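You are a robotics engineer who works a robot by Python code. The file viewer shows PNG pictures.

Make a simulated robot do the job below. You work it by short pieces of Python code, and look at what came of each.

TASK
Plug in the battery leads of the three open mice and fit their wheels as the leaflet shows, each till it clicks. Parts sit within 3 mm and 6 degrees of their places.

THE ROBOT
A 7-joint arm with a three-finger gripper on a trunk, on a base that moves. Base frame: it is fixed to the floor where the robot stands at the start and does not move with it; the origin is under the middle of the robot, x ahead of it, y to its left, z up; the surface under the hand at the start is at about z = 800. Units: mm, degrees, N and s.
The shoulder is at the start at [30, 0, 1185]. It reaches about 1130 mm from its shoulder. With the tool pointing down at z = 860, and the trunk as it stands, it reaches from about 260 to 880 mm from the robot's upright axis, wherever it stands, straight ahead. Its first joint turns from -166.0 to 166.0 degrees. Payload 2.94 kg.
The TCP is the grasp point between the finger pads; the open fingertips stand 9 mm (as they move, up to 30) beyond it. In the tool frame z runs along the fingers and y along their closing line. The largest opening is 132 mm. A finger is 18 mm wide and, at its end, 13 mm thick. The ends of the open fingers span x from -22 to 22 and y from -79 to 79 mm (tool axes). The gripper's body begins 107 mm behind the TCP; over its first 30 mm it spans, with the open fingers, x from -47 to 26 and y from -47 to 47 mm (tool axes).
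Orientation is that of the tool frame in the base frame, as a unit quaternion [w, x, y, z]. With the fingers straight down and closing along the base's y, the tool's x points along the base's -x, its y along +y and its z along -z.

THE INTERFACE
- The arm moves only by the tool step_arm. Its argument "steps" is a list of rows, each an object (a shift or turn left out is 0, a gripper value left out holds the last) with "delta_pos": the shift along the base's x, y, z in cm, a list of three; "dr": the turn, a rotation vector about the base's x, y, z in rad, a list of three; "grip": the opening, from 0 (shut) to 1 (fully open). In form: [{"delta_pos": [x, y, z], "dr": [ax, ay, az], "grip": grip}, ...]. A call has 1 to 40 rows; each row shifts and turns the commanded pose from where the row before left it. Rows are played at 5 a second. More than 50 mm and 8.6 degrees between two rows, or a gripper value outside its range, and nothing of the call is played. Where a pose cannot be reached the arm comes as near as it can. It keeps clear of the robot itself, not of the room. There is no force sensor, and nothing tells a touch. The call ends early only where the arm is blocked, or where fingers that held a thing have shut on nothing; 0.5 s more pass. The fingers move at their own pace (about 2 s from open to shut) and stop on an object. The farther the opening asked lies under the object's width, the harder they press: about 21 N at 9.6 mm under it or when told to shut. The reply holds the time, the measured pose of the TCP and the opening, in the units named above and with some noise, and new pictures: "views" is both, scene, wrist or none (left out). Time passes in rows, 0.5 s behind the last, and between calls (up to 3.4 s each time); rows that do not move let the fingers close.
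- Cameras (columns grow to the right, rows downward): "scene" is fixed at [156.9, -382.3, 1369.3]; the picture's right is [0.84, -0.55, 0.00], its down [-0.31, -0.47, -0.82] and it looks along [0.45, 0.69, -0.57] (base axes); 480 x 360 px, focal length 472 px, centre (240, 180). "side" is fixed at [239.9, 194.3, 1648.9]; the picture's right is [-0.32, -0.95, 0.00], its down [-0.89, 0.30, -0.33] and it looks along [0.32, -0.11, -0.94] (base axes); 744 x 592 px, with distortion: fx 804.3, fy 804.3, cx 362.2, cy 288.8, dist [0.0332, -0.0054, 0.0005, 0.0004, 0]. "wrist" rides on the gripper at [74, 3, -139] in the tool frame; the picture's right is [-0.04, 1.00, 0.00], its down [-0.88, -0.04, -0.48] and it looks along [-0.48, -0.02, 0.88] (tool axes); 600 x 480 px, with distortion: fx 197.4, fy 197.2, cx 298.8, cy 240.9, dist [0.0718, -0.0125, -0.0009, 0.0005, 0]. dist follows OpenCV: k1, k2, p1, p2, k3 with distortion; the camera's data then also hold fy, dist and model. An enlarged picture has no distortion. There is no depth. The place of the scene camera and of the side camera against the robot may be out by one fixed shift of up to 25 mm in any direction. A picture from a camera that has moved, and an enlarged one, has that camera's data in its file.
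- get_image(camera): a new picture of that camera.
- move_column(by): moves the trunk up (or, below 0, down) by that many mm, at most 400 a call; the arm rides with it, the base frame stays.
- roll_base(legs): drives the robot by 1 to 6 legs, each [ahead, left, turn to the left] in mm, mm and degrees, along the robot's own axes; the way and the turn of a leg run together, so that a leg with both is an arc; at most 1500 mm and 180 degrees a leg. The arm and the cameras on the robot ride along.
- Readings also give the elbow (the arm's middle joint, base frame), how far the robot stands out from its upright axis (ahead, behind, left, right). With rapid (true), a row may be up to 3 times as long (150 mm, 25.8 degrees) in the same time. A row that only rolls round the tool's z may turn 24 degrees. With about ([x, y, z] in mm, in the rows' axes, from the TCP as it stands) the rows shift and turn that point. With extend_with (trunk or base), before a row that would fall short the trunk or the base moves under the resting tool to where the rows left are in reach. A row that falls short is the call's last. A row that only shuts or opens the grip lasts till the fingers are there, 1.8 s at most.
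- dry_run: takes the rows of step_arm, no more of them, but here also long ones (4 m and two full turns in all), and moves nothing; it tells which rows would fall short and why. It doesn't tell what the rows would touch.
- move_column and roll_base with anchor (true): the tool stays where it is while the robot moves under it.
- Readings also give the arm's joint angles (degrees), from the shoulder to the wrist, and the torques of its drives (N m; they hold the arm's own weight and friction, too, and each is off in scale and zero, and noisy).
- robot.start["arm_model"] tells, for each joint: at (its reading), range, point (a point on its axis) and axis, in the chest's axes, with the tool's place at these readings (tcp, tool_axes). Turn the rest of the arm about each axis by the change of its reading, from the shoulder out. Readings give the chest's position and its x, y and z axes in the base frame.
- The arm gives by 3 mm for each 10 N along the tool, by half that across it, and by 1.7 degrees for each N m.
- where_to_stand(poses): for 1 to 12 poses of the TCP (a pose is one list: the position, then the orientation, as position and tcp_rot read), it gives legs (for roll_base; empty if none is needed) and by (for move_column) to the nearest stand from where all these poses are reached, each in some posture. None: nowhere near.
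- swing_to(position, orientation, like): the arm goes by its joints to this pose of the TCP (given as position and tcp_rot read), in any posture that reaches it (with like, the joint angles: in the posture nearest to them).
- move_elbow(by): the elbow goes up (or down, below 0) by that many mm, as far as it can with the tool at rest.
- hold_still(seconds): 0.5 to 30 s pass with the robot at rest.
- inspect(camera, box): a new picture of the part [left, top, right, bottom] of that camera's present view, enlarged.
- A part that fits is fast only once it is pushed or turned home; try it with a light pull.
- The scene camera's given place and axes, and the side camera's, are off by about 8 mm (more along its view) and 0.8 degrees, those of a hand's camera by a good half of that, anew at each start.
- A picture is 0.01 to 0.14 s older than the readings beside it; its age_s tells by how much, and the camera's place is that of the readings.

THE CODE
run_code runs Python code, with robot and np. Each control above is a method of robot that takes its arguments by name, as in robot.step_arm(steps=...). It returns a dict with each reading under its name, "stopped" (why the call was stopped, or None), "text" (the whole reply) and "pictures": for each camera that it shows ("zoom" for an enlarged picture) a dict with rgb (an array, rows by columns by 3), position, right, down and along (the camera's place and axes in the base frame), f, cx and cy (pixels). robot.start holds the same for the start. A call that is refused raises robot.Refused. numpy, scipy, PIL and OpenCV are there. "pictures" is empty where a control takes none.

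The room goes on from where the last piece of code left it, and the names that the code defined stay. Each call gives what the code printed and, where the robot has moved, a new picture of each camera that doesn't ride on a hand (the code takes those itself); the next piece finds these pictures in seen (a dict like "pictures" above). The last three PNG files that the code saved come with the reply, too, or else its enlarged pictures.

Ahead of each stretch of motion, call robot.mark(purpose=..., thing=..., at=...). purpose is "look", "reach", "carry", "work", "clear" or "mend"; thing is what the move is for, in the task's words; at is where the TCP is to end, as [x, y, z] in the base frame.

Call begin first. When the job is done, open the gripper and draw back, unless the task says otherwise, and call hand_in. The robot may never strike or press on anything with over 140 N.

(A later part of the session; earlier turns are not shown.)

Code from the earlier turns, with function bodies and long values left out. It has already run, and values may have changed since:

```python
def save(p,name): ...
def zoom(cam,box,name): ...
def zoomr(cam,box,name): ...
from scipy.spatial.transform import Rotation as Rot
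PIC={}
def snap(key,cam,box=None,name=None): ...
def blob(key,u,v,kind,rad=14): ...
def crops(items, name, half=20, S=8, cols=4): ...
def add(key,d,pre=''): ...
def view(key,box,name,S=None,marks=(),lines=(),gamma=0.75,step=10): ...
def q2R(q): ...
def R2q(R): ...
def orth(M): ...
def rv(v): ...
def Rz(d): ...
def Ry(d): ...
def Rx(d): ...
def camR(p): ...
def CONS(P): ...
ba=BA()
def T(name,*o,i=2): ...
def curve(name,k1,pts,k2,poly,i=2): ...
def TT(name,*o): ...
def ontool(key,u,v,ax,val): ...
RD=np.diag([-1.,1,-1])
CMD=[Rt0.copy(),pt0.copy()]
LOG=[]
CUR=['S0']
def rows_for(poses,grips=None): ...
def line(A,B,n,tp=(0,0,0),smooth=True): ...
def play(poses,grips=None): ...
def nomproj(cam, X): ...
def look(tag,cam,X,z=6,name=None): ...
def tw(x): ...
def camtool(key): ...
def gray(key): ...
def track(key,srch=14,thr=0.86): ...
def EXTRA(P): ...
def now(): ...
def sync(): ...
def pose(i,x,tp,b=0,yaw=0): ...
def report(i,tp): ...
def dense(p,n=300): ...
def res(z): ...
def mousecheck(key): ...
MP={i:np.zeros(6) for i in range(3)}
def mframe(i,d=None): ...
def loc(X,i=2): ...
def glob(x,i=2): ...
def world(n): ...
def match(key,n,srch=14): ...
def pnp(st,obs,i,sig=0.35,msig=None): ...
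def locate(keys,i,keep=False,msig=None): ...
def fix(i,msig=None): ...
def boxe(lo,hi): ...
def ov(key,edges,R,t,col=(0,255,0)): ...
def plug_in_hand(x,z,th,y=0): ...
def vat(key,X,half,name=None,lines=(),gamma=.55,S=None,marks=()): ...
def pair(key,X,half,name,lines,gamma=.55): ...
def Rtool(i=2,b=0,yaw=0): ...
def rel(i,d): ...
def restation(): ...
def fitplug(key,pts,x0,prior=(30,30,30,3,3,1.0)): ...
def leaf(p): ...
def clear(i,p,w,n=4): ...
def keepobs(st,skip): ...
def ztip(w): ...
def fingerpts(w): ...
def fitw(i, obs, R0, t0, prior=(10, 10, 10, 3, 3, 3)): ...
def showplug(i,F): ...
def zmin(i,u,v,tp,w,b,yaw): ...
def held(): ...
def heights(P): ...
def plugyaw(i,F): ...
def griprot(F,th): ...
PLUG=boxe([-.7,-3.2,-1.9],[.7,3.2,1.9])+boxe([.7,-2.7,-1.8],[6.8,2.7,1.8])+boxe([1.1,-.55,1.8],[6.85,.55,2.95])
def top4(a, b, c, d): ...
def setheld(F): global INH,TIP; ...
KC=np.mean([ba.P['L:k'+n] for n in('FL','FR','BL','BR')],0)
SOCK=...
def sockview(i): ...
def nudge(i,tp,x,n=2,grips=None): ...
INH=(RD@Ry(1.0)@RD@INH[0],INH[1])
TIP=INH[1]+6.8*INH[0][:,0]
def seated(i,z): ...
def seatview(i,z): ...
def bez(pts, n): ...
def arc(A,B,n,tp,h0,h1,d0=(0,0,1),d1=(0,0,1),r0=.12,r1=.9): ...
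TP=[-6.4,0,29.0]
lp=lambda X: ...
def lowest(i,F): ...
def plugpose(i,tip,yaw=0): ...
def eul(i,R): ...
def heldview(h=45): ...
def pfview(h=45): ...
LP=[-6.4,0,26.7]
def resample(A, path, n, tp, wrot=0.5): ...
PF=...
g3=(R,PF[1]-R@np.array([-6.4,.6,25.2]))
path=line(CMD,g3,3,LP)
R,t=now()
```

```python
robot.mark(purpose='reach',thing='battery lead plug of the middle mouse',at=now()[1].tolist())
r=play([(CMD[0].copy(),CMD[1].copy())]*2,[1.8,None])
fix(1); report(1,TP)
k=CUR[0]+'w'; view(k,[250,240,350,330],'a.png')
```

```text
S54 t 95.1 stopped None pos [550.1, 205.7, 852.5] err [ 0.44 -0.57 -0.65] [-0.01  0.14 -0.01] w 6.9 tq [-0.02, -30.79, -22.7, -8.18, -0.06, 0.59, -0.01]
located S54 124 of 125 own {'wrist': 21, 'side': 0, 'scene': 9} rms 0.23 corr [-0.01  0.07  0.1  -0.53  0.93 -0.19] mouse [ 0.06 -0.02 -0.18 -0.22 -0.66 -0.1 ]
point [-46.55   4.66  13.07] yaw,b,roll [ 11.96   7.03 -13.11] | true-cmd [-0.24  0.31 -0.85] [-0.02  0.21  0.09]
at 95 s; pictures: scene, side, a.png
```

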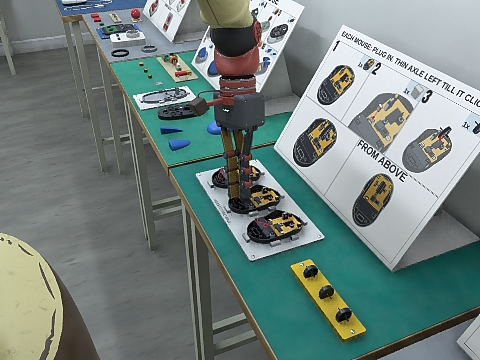

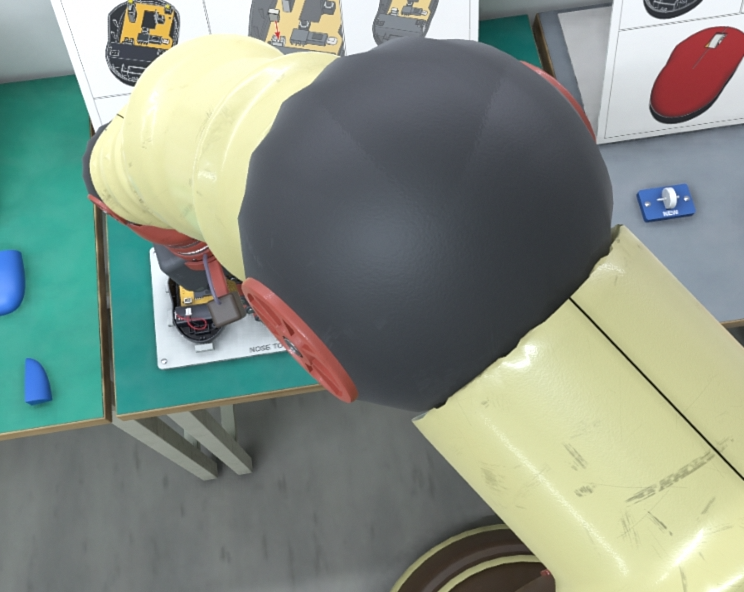

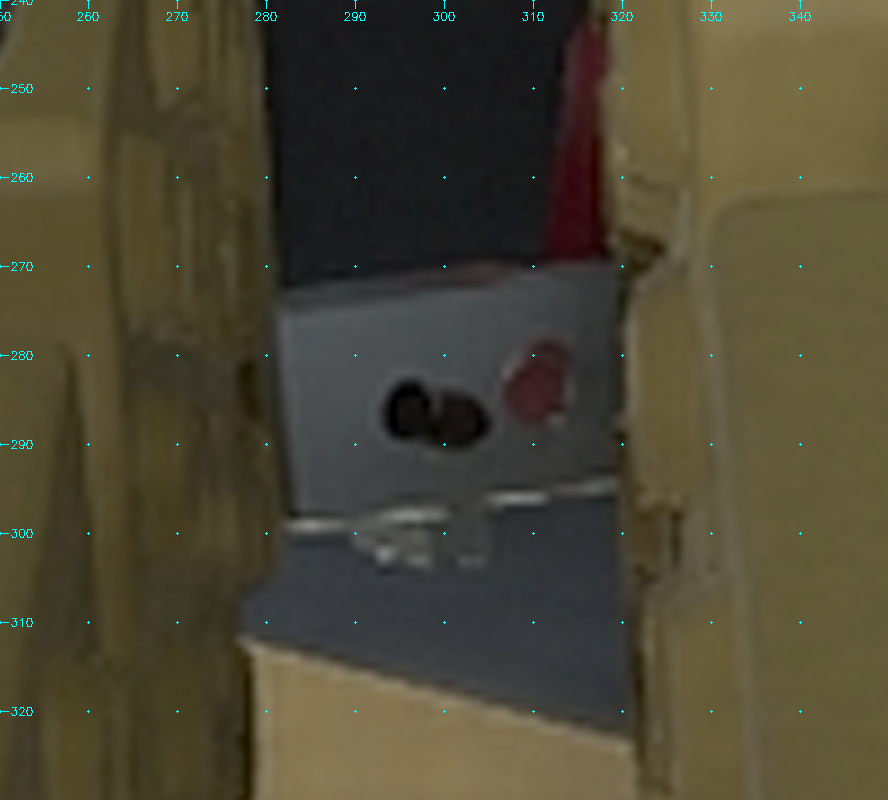

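```python
k=CUR[0]+'w'
view(k,[270,260,332,312],'b.png',gamma=.5,step=5)
R0,t0=plug_in_hand(-6,25.3,68)
PF=fitw(1,{k:top4((281.3,275),(320.5,270.3),(322.5,294.5),(283.5,299.3))},R0,t0,prior=(4,4,4,1,1,.7))
setheld(PF)
pair(k,held()[1],45,'a.png',ov(k,PLUG,*held()))
k=CUR[0]+'c';pair(k,held()[1],45,'c.png',ov(k,PLUG,*held()))
B=plugpose(1,KC+[0,0,3.5]); print(eul(1,B[0]),clear(1,B,6.5),leaf(B)); B=plugpose(1,KC+[0,0,-1.3]); print(clear(1,B,6.5))
```

```text
flange [-46.57   5.83  16.04] mid [-45.68   6.05  13.13] tip [-44.59   6.32   9.55] axis [ 0.29  0.07 -0.95] psi 72.6 rib [0.89 0.35 0.3 ]
maxres 0.8530234748835142
in hand [-6.26  0.44 25.84] [64.86 12.54 -3.38]
[ -9.38  24.5  -13.8 ] [(3.6, 'termL'), (4.1, 'pcb'), (4.9, 'bat'), (5.4, 'sock')] [144.0, 92.0, 94.0, 239.0]
[(-1.2, 'termL'), (-0.7, 'pcb'), (0.1, 'bat'), (0.6, 'sock')]
at 95 s; pictures: b.png, a.png, c.png
```

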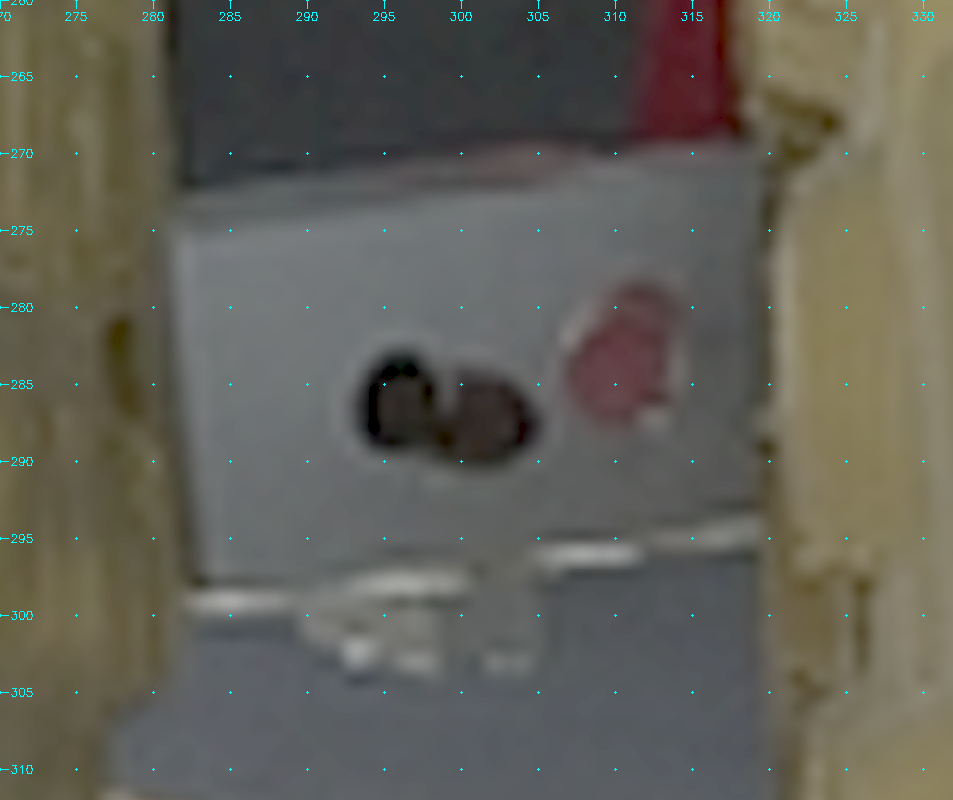

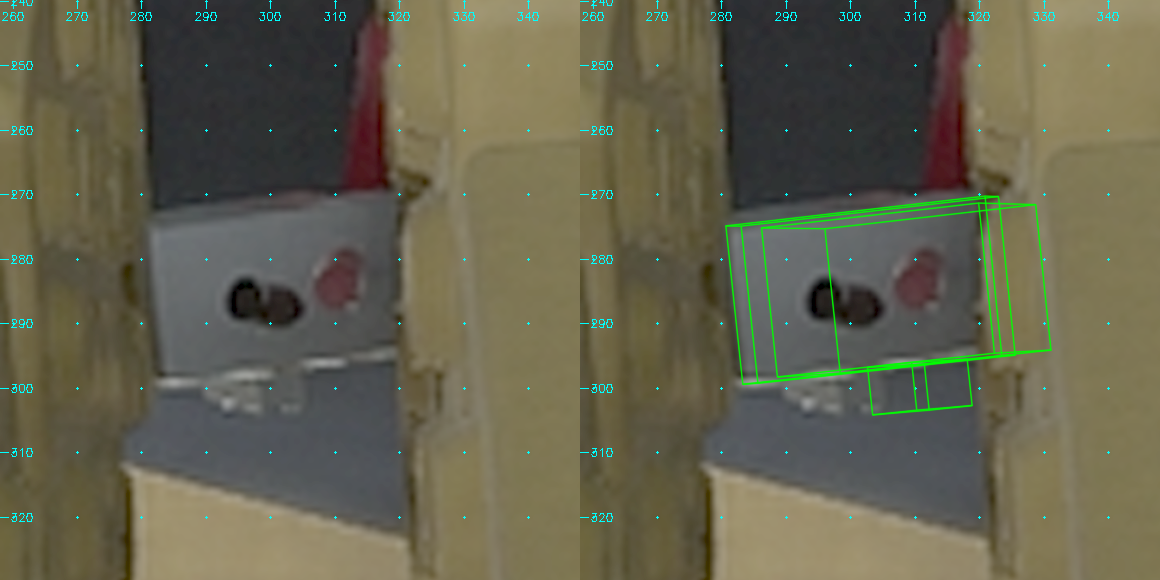

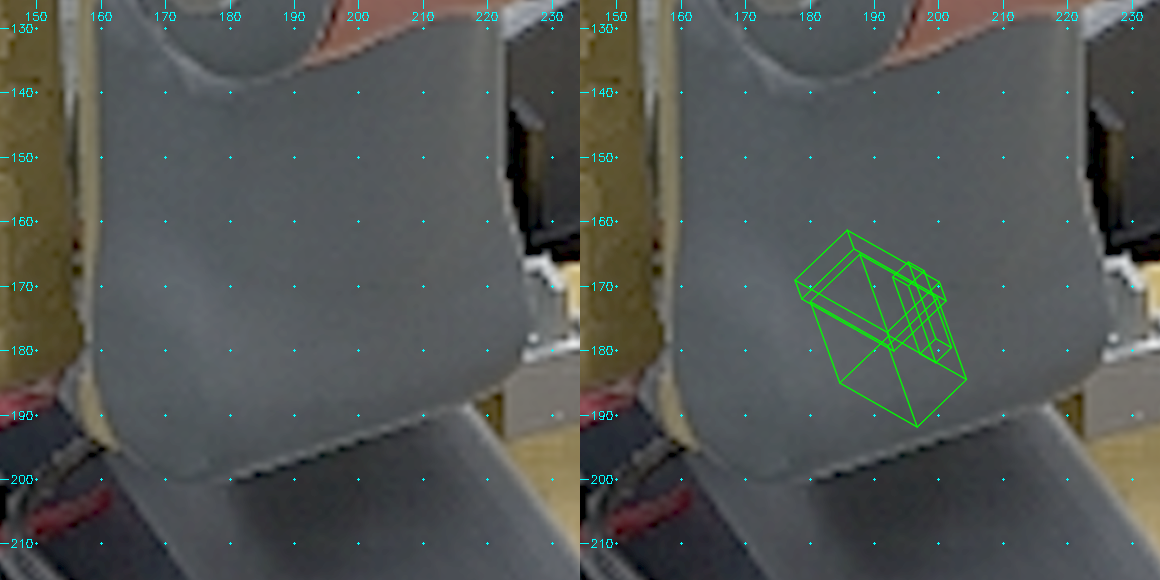

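```python
P=np.array(PLUG).reshape(3,-1,3); print([(p.min(0),p.max(0)) for p in P])
k=look('wb','wrist',tw([0,0,30]),6)
view(k,[270,260,332,312],'b.png',gamma=.5,step=5)
view('S53w',[265,260,327,312],'c.png',gamma=.5,step=5)
lo,hi=P[2].min(0),P[2].max(0)
obs=top4((281.3,275),None,None,(283.5,299.3))+[((lo[0],hi[1],hi[2]),(305.3,303.3)),((hi[0],lo[1],hi[2]),(290.3,303))]
R0,t0=plug_in_hand(-6,25.5,68)
PF=fitw(1,{k:obs},R0,t0,prior=(8,8,8,1,1,.5))
setheld(PF)
pair(k,held()[1],45,'a.png',ov(k,PLUG,*held()))
```

```text
[(array([-0.7, -3.2, -1.9]), array([0.7, 3.2, 1.9])), (array([ 0.7, -2.7, -1.8]), array([6.8, 2.7, 1.8])), (array([ 1.1 , -0.55,  1.8 ]), array([6.85, 0.55, 2.95]))]
flange [-46.64   5.71  16.44] mid [-45.53   4.55  13.84] tip [-44.17   3.12  10.66] axis [ 0.36 -0.38 -0.85] psi 58.3 rib [0.91 0.33 0.24]
maxres 0.31160070558081543
in hand [-6.12  0.25 25.49] [ 67.04 -14.62  -2.52]
at 95 s; pictures: b.png, c.png, a.png
```

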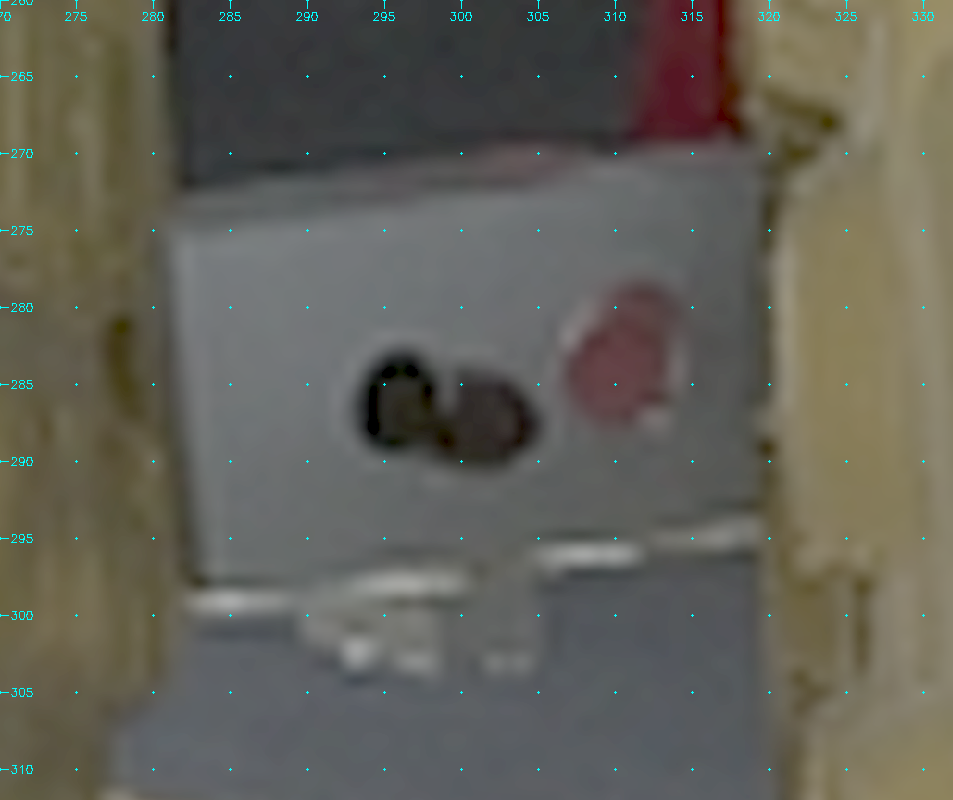

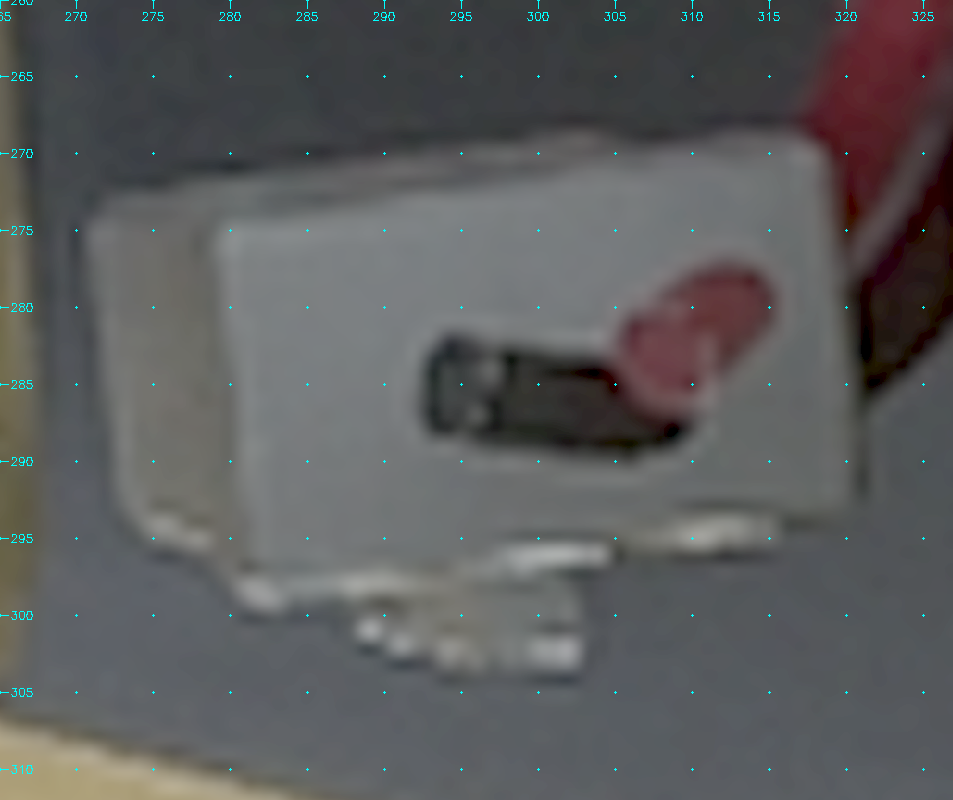

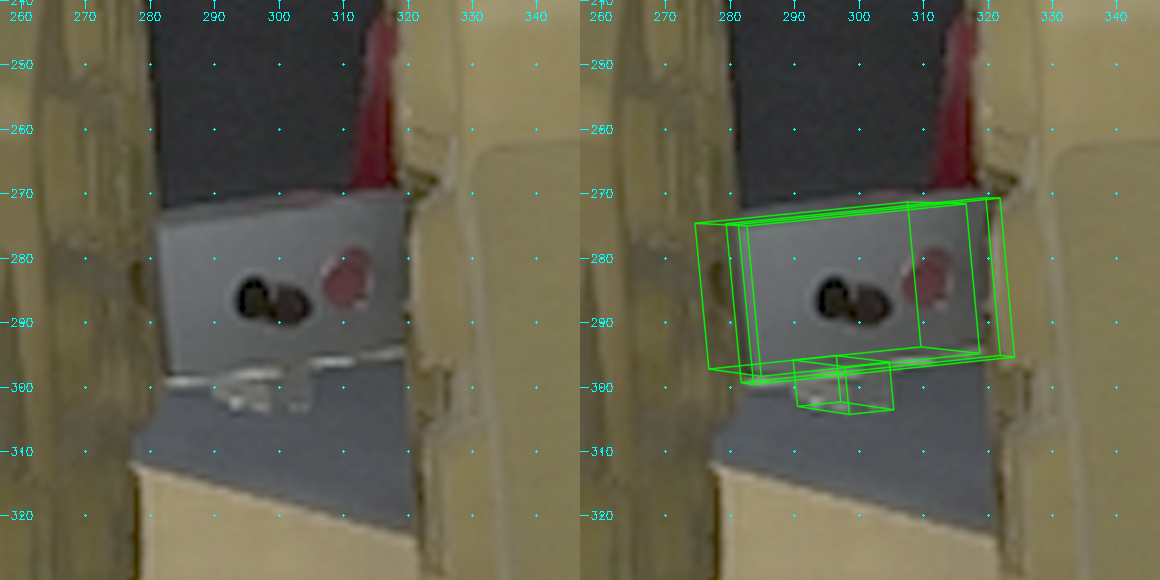

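```python
for dz in (3.5,0,-1.3,-2):
    B=plugpose(1,KC+[0,0,dz]); print(dz,eul(1,B[0]),clear(1,B,6.8,5),leaf(B))
sync(); B=plugpose(1,KC+[0,0,3.5])
path=arc(CMD,B,9,TIP,5,7)
for p in path: print(loc(p[1]+p[0]@TIP,1),eul(1,p[0]),clear(1,p,6.8,2))
print([round(np.degrees(np.linalg.norm(r['dr'])),1) for r in rows_for(path)])
print(robot.dry_run(steps=rows_for(path))['text'][:400])
```

```text
3.5 [ 3.4  22.18 15.82] [(2.8, 'bat'), (5.6, 'chip'), (6.0, 'sock'), (7.7, 'pcb'), (9.9, 'rib1')] [160.0, 98.0, 105.0, 249.0]
0 [ 3.4  22.18 15.82] [(-0.7, 'bat'), (2.1, 'chip'), (2.5, 'sock'), (4.2, 'pcb'), (6.4, 'rib1')] [158.0, 97.0, 103.0, 248.0]
-1.3 [ 3.4  22.18 15.82] [(-2.0, 'bat'), (0.8, 'chip'), (1.2, 'sock'), (2.9, 'pcb'), (5.1, 'rib1')] [158.0, 96.0, 102.0, 247.0]
-2 [ 3.4  22.18 15.82] [(-2.7, 'bat'), (0.1, 'chip'), (0.5, 'sock'), (2.2, 'pcb'), (4.4, 'rib1')] [157.0, 96.0, 102.0, 247.0]
[-44.17   3.12  11.39] [ 11.96   7.03 -13.11] [(0.7, 'bat'), (1.6, 'blockL')]
[-43.81   3.39  13.42] [ 11.96   7.03 -13.11] [(2.7, 'bat'), (3.6, 'blockL')]
[-41.57   5.04  14.86] [10.56  8.61 -9.58] [(5.2, 'bat'), (8.5, 'blockL')]
[-38.4    7.38  15.19] [ 8.17 11.78 -3.01] [(7.6, 'bat'), (9.4, 'blockL')]
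[-35.01   9.87  14.95] [ 5.76 15.98  4.91] [(8.9, 'bat'), (11.6, 'sock')]
[-31.97  12.11  13.86] [ 4.16 19.76 11.63] [(8.0, 'bat'), (11.8, 'chip')]
[-30.58  13.13  11.27] [ 3.45 21.98 15.48] [(5.6, 'bat'), (8.5, 'chip')]
[-30.47  13.21   9.17] [ 3.4  22.18 15.82] [(3.5, 'bat'), (6.3, 'chip')]
[-30.47  13.21   8.44] [ 3.4  22.18 15.82] [(2.8, 'bat'), (5.6, 'chip')]
[np.float64(0.0), np.float64(0.0), np.float64(4.3), np.float64(8.0), np.float64(9.8), np.float64(8.3), np.float64(4.7), np.float64(0.4), np.float64(0.0)]
every row is in reach
at 95 s; pictures: scene, side
```

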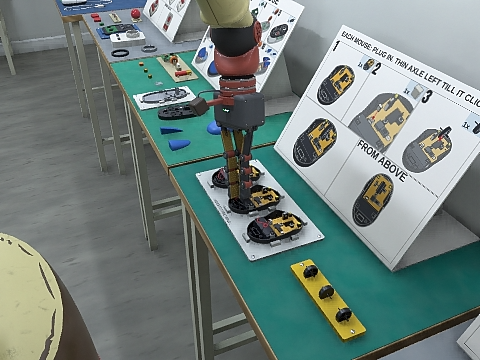

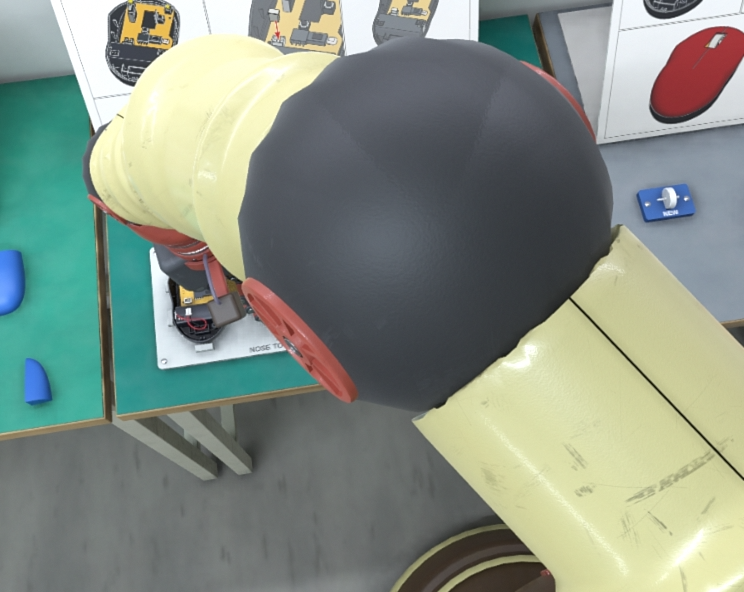

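```python
def plugpose2(i,tip,roll=0,pitch=0,yaw=0):
    R=ba.mouse(i)[0]@Rz(MP[i][2]+yaw)@Rx(roll)@Ry(90+pitch)@INH[0].T; return R,glob(tip,i)-R@TIP
for ro in (0,-4,-6,-8,-10):
    for pi in (0,3,6):
        B=plugpose2(1,KC+[0,0,-1.3],ro,pi); print(ro,pi,eul(1,B[0]),clear(1,B,6.8,4))
S=np.array(SOCK).reshape(-1,24,3); print([(p.min(0),p.max(0)) for p in S])
for L in LOG[15:32]:
    st=L['st']
    try: print(st,L['r']['width'],eul(2,ba.tool(st)[0]),clear(2,ba.tool(st),L['r']['width'],3))
    except Exception as e: print(st,e)
```

```text
0 0 [ 3.4  22.18 15.82] [(-2.0, 'bat'), (0.8, 'chip'), (1.2, 'sock'), (2.9, 'pcb')]
0 3 [ 3.48 25.17 16.02] [(-1.6, 'bat'), (0.7, 'chip'), (1.1, 'sock'), (2.2, 'pcb')]
0 6 [ 3.58 28.16 16.24] [(-1.1, 'bat'), (0.7, 'chip'), (1.0, 'sock'), (1.5, 'pcb')]
-4 0 [ 1.76 22.37 11.5 ] [(-1.3, 'bat'), (1.4, 'sock'), (1.5, 'chip'), (2.5, 'pcb')]
-4 3 [ 1.6  25.36 11.61] [(-0.8, 'bat'), (1.4, 'chip'), (1.4, 'sock'), (1.8, 'pcb')]
-4 6 [ 1.43 28.35 11.71] [(-0.4, 'bat'), (1.1, 'pcb'), (1.3, 'sock'), (1.4, 'chip')]
-6 0 [ 0.94 22.42  9.34] [(-1.0, 'bat'), (1.5, 'sock'), (1.8, 'chip'), (2.1, 'termL')]
-6 3 [ 0.65 25.41  9.39] [(-0.5, 'bat'), (1.5, 'sock'), (1.6, 'pcb'), (1.8, 'chip')]
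-6 6 [ 0.35 28.39  9.43] [(-0.0, 'bat'), (0.9, 'pcb'), (1.4, 'sock'), (1.7, 'chip')]
-8 0 [ 0.11 22.45  7.17] [(-0.6, 'bat'), (1.6, 'rib1'), (1.6, 'sock'), (1.6, 'termL')]
-8 3 [-0.3  25.42  7.18] [(-0.2, 'bat'), (1.4, 'pcb'), (1.6, 'rib1'), (1.6, 'sock')]
-8 6 [-0.73 28.39  7.16] [(0.3, 'bat'), (0.7, 'pcb'), (1.2, 'rib1'), (1.5, 'sock')]
-10 0 [-0.71 22.44  5.01] [(-0.3, 'bat'), (0.8, 'termL'), (1.1, 'rib1'), (1.1, 'sock')]
-10 3 [-1.25 25.4   4.97] [(0.2, 'bat'), (1.0, 'sock'), (1.1, 'rib1'), (1.2, 'pcb')]
-10 6 [-1.81 28.35  4.89] [(0.5, 'pcb'), (0.6, 'bat'), (0.7, 'rib1'), (0.9, 'wall')]
[(array([-33.28,   9.4 ,   4.93]), array([-27.66,  17.02,   4.94])), (array([-32.58,  10.1 ,   4.93]), array([-28.36,  16.32,   4.94]))]
S22 5.1 [13.25 30.9   0.43] [(3.2, 'bat'), (4.6, 'sock'), (8.7, 'chip')]
S23 12.8 [12.99 32.78 -0.1 ] [(0.2, 'bat'), (1.4, 'sock'), (6.3, 'pcb')]
S24 12.8 [-77.17  21.84   0.12] [(10.7, 'bat'), (12.8, 'chip'), (15.8, 'pcb')]
S25 12.8 [-77.2   21.79   0.06] [(1.7, 'bat'), (3.9, 'chip'), (6.9, 'pcb')]
S26 12.8 [-77.21  21.79   0.1 ] [(2.6, 'bat'), (4.7, 'chip'), (7.7, 'pcb')]
S27 6.3 [-77.24  21.73   0.02] [(-0.4, 'bat'), (5.1, 'chip'), (7.7, 'pcb')]
S28 6.3 [ 2.99 27.71  2.43] [(3.9, 'wall'), (5.0, 'pcb'), (5.2, 'rib1')]
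S29 6.3 [ 2.89 27.69  2.45] [(2.0, 'pcb'), (2.5, 'rib1'), (2.7, 'bat')]
S30 6.3 [ 2.87 27.67  2.43] [(1.6, 'pcb'), (2.1, 'rib1'), (2.4, 'bat')]
S31 6.3 [ 2.87 27.66  2.42] [(-1.1, 'wall'), (-0.8, 'rib1'), (-0.3, 'pcb')]
S32 10.1 [ 2.84 27.69  2.35] [(4.8, 'wall'), (5.7, 'rib1'), (6.5, 'pcb')]
S33 10.1 [ 2.82 27.68  2.37] [(6.2, 'bat'), (6.5, 'sock'), (11.4, 'pcb')]
S34 9.6 [ 2.86 27.63  2.41] [(3.1, 'sock'), (3.2, 'bat'), (8.1, 'pcb')]
S35 9.6 [ 2.95 27.56  2.6 ] [(2.4, 'sock'), (2.5, 'bat'), (7.4, 'pcb')]
S36 12.5 [ 0.2  -1.59 -0.05] [(115.4, 'bat'), (115.4, 'blockL'), (115.4, 'blockR')]
S37 13.2 [-0.34 -2.23  0.21] [(109.4, 'bat'), (109.4, 'blockL'), (109.4, 'blockR')]
S38 12.5 [-0.38 -2.22  0.14] [(108.6, 'bat'), (108.6, 'blockL'), (108.6, 'blockR')]
at 95 s; pictures: none, as the robot has not moved
```

```python
sync(); B=plugpose2(1,KC+[0,0,2.6],-8,4)
path=arc(CMD,B,10,TIP,5,7)
assert min(clear(1,p,6.8,1)[0][0] for p in path)>0.3
assert max(np.degrees(np.linalg.norm(r['dr'])) for r in rows_for(path))<8.5
robot.mark(purpose='carry',thing='battery lead plug of the middle mouse',at=plugpose2(1,KC+[0,0,-1.3],-8,4)[1].tolist())
r=play(path); fix(1); report(1,TIP); showplug(1,held()); sockview(1)
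```

```text
S55 t 97.5 stopped None pos [575.5, 202.1, 849.3] err [-0.24 -0.27 -0.74] [ 0.03  0.28 -0.24] w 6.9 tq [-0.23, -33.81, -22.2, -8.41, 0.41, 0.97, -0.01]
located S55 133 of 133 own {'wrist': 16, 'side': 12, 'scene': 7} rms 0.22 corr [-0.03 -0.15 -0.06  0.32  0.41  0.14] mouse [ 0.03  0.03 -0.21 -0.21 -0.65  0.  ]
point [-30.49  13.38   6.86] yaw,b,roll [-0.76 26.53  7.15] | true-cmd [ 0.    0.18 -0.59] [ 0.    0.13 -0.3 ]
flange [-30.    14.32  13.57] mid [-30.22  13.9   10.56] tip [-30.49  13.38   6.86] axis [-0.07 -0.14 -0.99] psi 81.0 rib [ 1.   -0.01 -0.07]
at 98 s; pictures: scene, side, a.png, b.png, c.png
```

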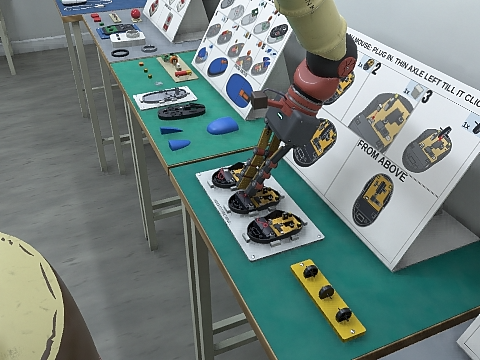

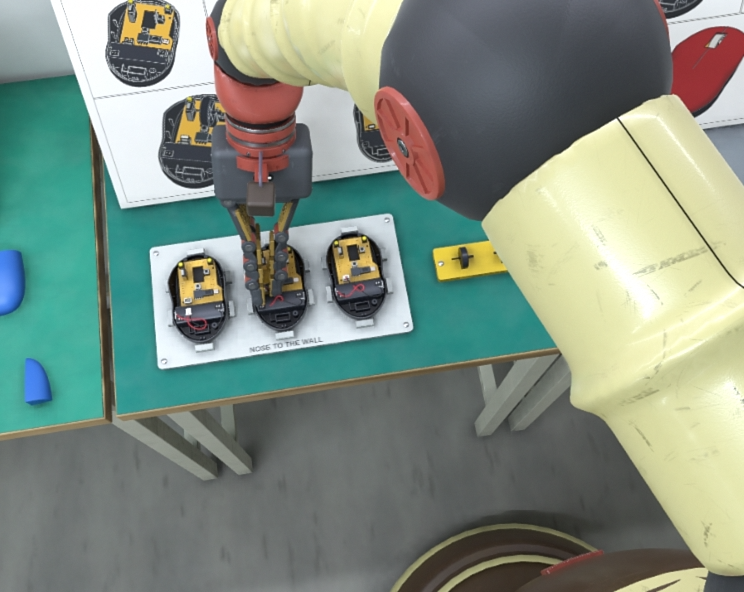

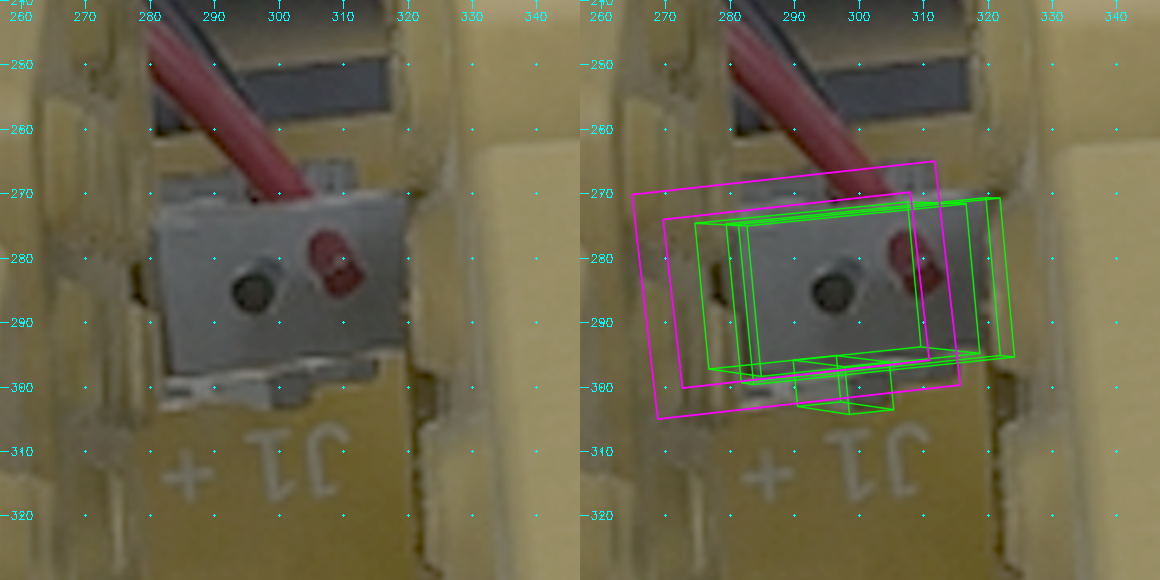

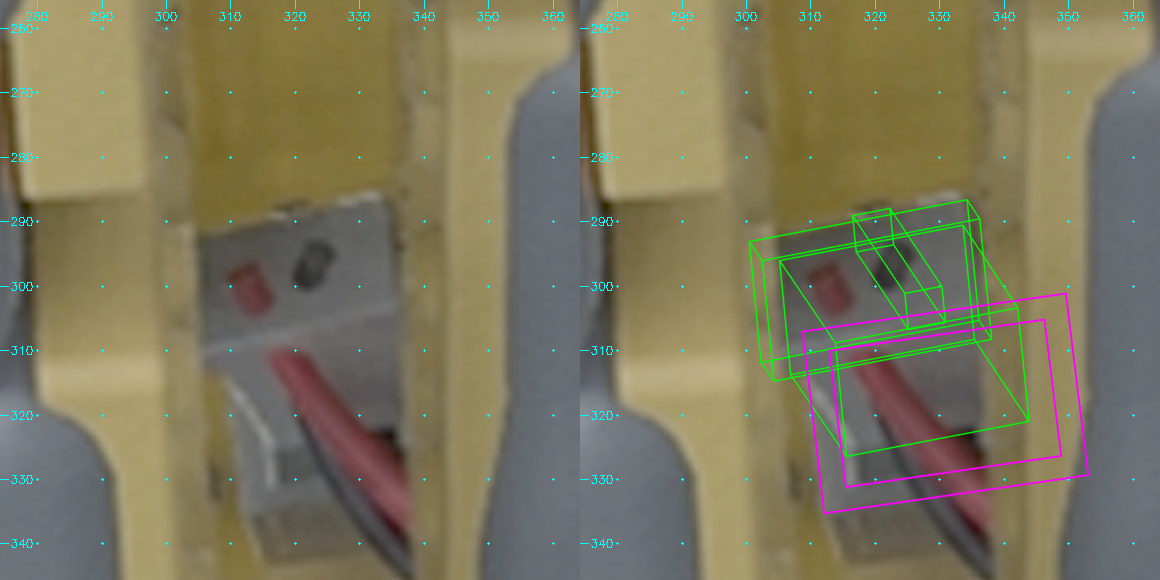

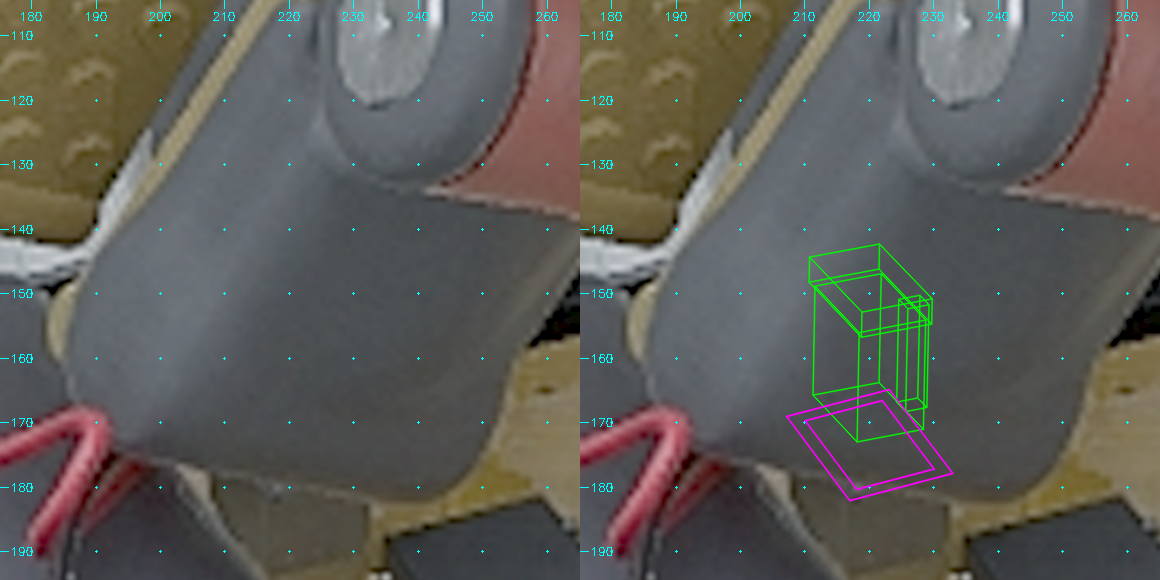

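```python
k=CUR[0]
view(k+'s',[295,278,345,345],'b.png',gamma=.6,step=5)
view(k+'w',[270,258,332,312],'a.png',gamma=.5,step=5)
```

```text
at 98 s; pictures: b.png, a.png
```

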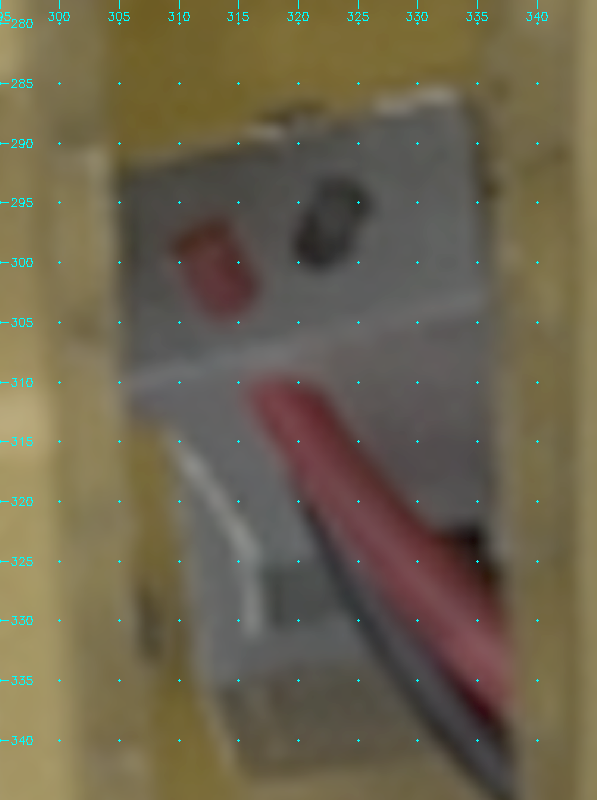

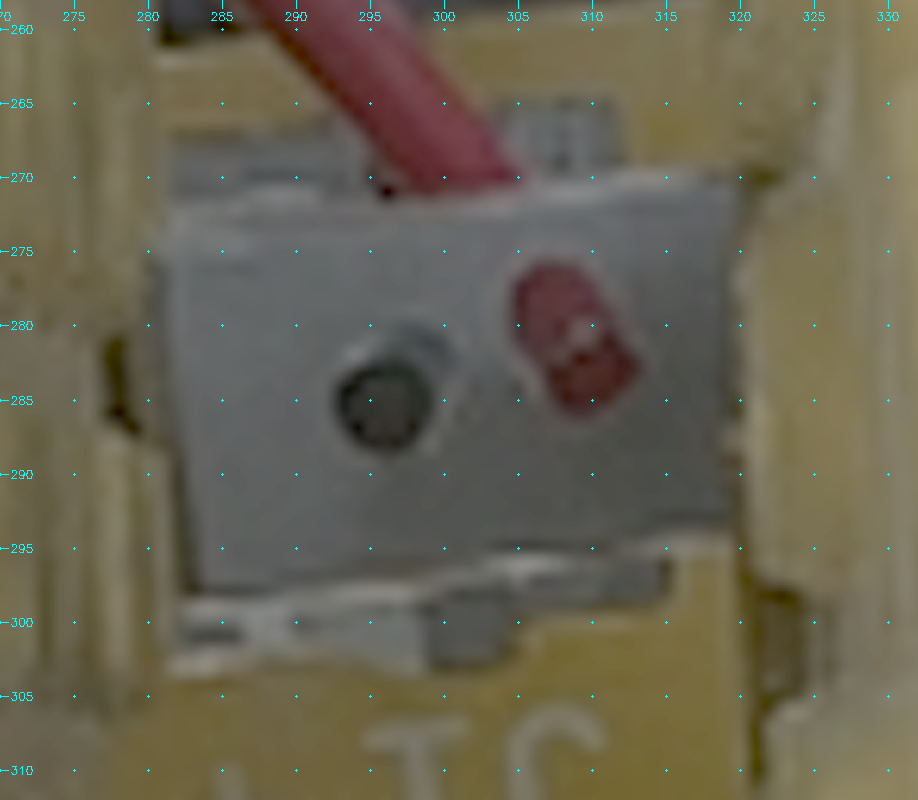

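```python
k=CUR[0]
ow=top4((281.2,274.6),None,None,(283.4,299.2))+[((1.1,.55,2.95),(305.1,303.0)),((1.1,-.55,2.95),(298.6,303.7))]
os_=[((-.7,-3.2,1.9),(334.2,285.8)),((-.7,-3.2,-1.9),(336,303.4)),((6.8,2.7,-1.8),(316.3,325.5))]
PF=fitw(1,{k+'w':ow,k+'s':os_},*held(),prior=(4,4,4,1,1,1)); setheld(PF); sockview(1)
report(1,TIP); print(clear(1,now(),6.8))
```

```text
flange [-30.05  14.25  14.22] mid [-30.29  13.78  11.21] tip [-30.59  13.2    7.52] axis [-0.08 -0.15 -0.98] psi 80.0 rib [ 1.   -0.01 -0.08]
maxres 0.522082694405924
in hand [-5.79  0.25 24.93] [ 67.44 -15.55  -2.94]
point [-30.59  13.2    7.52] yaw,b,roll [-0.76 26.53  7.15] | true-cmd [ 0.    0.18 -0.59] [ 0.    0.13 -0.3 ]
[(3.2, 'bat'), (4.1, 'sock'), (4.3, 'pcb'), (4.7, 'rib1')]
at 98 s; pictures: a.png, b.png, c.png
```

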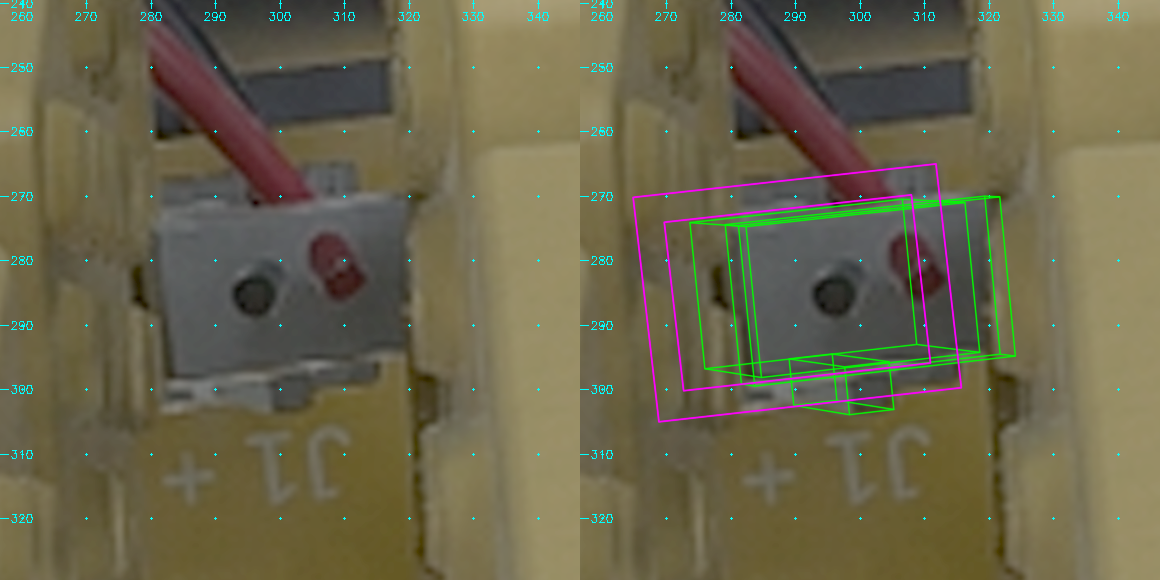

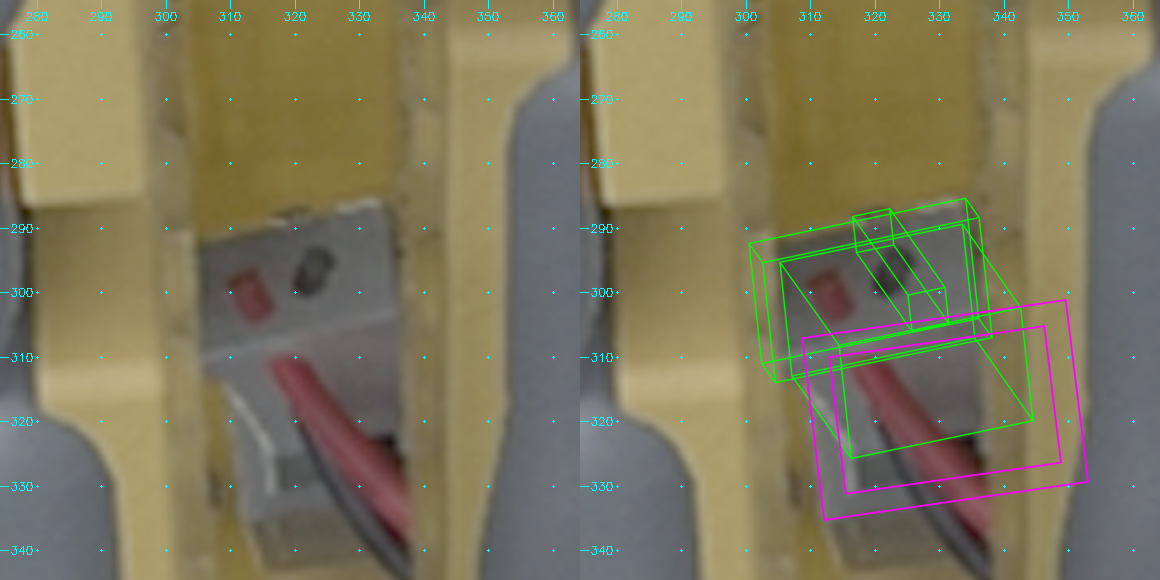

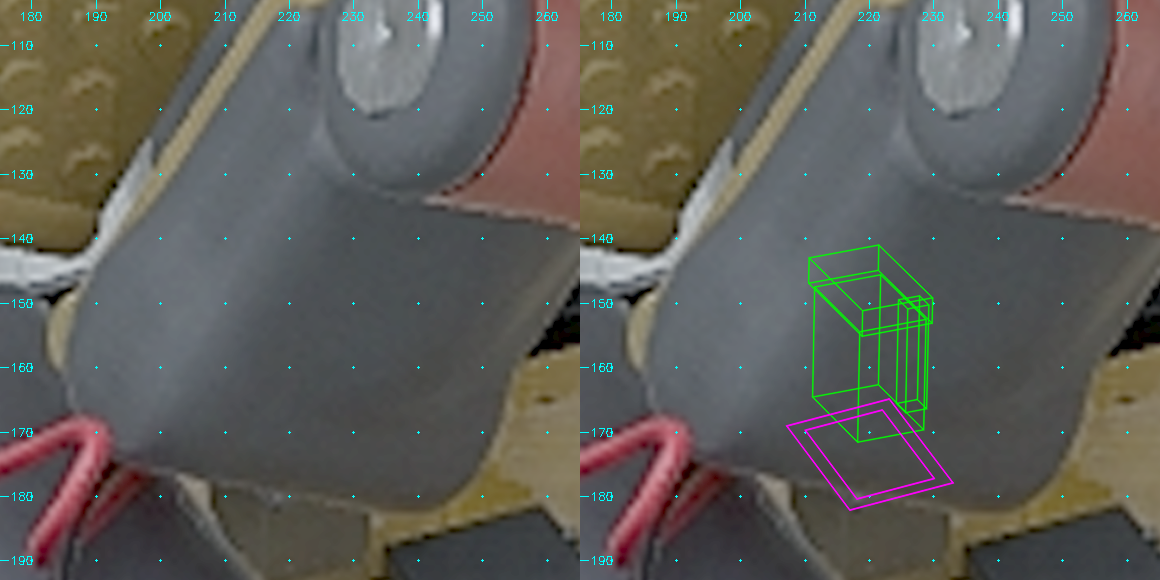

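```python
k=CUR[0]
vat(k+'s',glob([-38,5,8],1),130,'a.png'); vat(k+'w',glob([-38,8,8],1),130,'b.png'); vat(k+'c',glob([-38,5,8],1),65,'c.png')
```

```text
at 98 s; pictures: a.png, b.png, c.png
```

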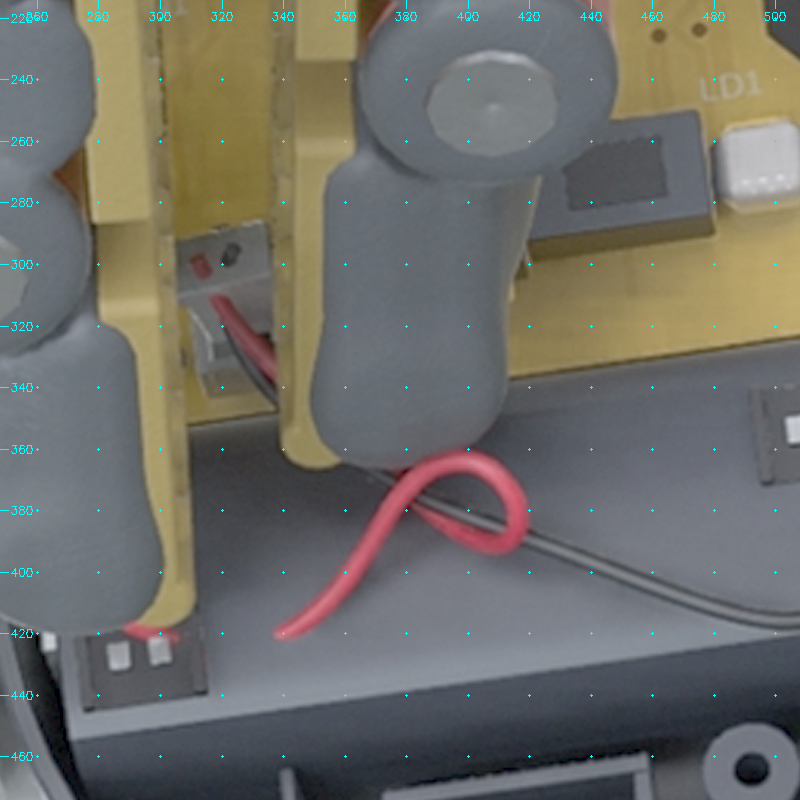

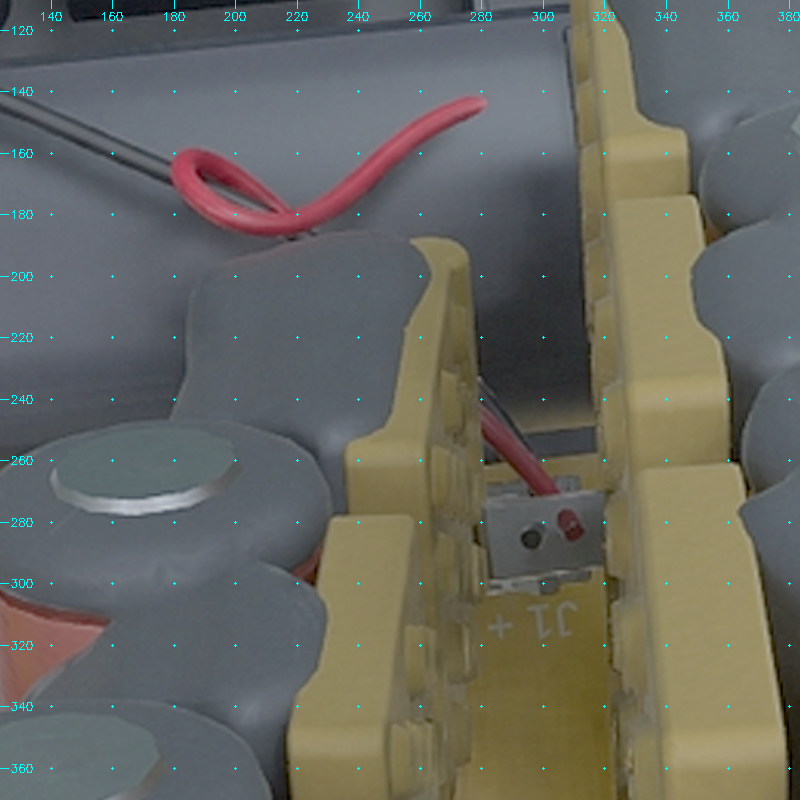

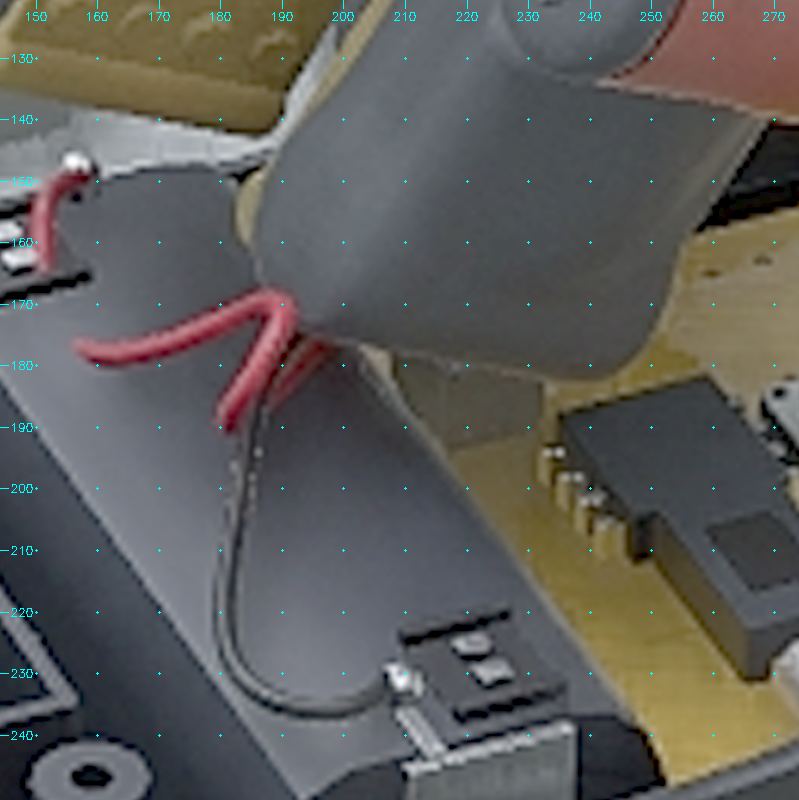

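```python
sync(); R,t=now(); Rm=ba.mouse(1)[0]; R2=Rm@Ry(1.0)@Rm.T@R
B=(R2,glob([-30.52,13.13,3.7],1)-R2@TIP); print(clear(1,B,6.8))
robot.mark(purpose='work',thing='battery lead plug of the middle mouse',at=B[1].tolist())
r=play(line(CMD,B,3,TIP)); fix(1); report(1,TIP); showplug(1,held()); sockview(1); print(clear(1,now(),6.8))
```

```text
[(-0.5, 'bat'), (0.2, 'sock'), (0.3, 'pcb'), (0.7, 'rib1')]
S56 t 98.6 stopped None pos [575.9, 202.1, 845.8] err [-0.52 -0.24  0.29] [-0.19 -0.1   0.01] w 6.9 tq [0.3, -33.08, -22.7, -8.09, 0.38, 1.15, -0.08]
located S56 131 of 131 own {'wrist': 13, 'side': 12, 'scene': 7} rms 0.26 corr [-0.08  0.01  0.01  0.08 -0.04  0.05] mouse [ 0.06  0.    0.43 -0.15 -0.85  0.01]
point [-30.74  12.85   4.  ] yaw,b,roll [-0.88 27.39  6.86] | true-cmd [-0.31 -0.49  0.31] [-0.27 -0.09  0.02]
flange [-30.08  13.93  10.68] mid [-30.37  13.44   7.68] tip [-30.74  12.85   4.  ] axis [-0.1  -0.16 -0.98] psi 79.3 rib [ 1.   -0.02 -0.09]
[(-0.2, 'bat'), (0.6, 'pcb'), (1.0, 'rib1'), (1.2, 'sock')]
at 99 s; pictures: scene, side, a.png, b.png, c.png
```

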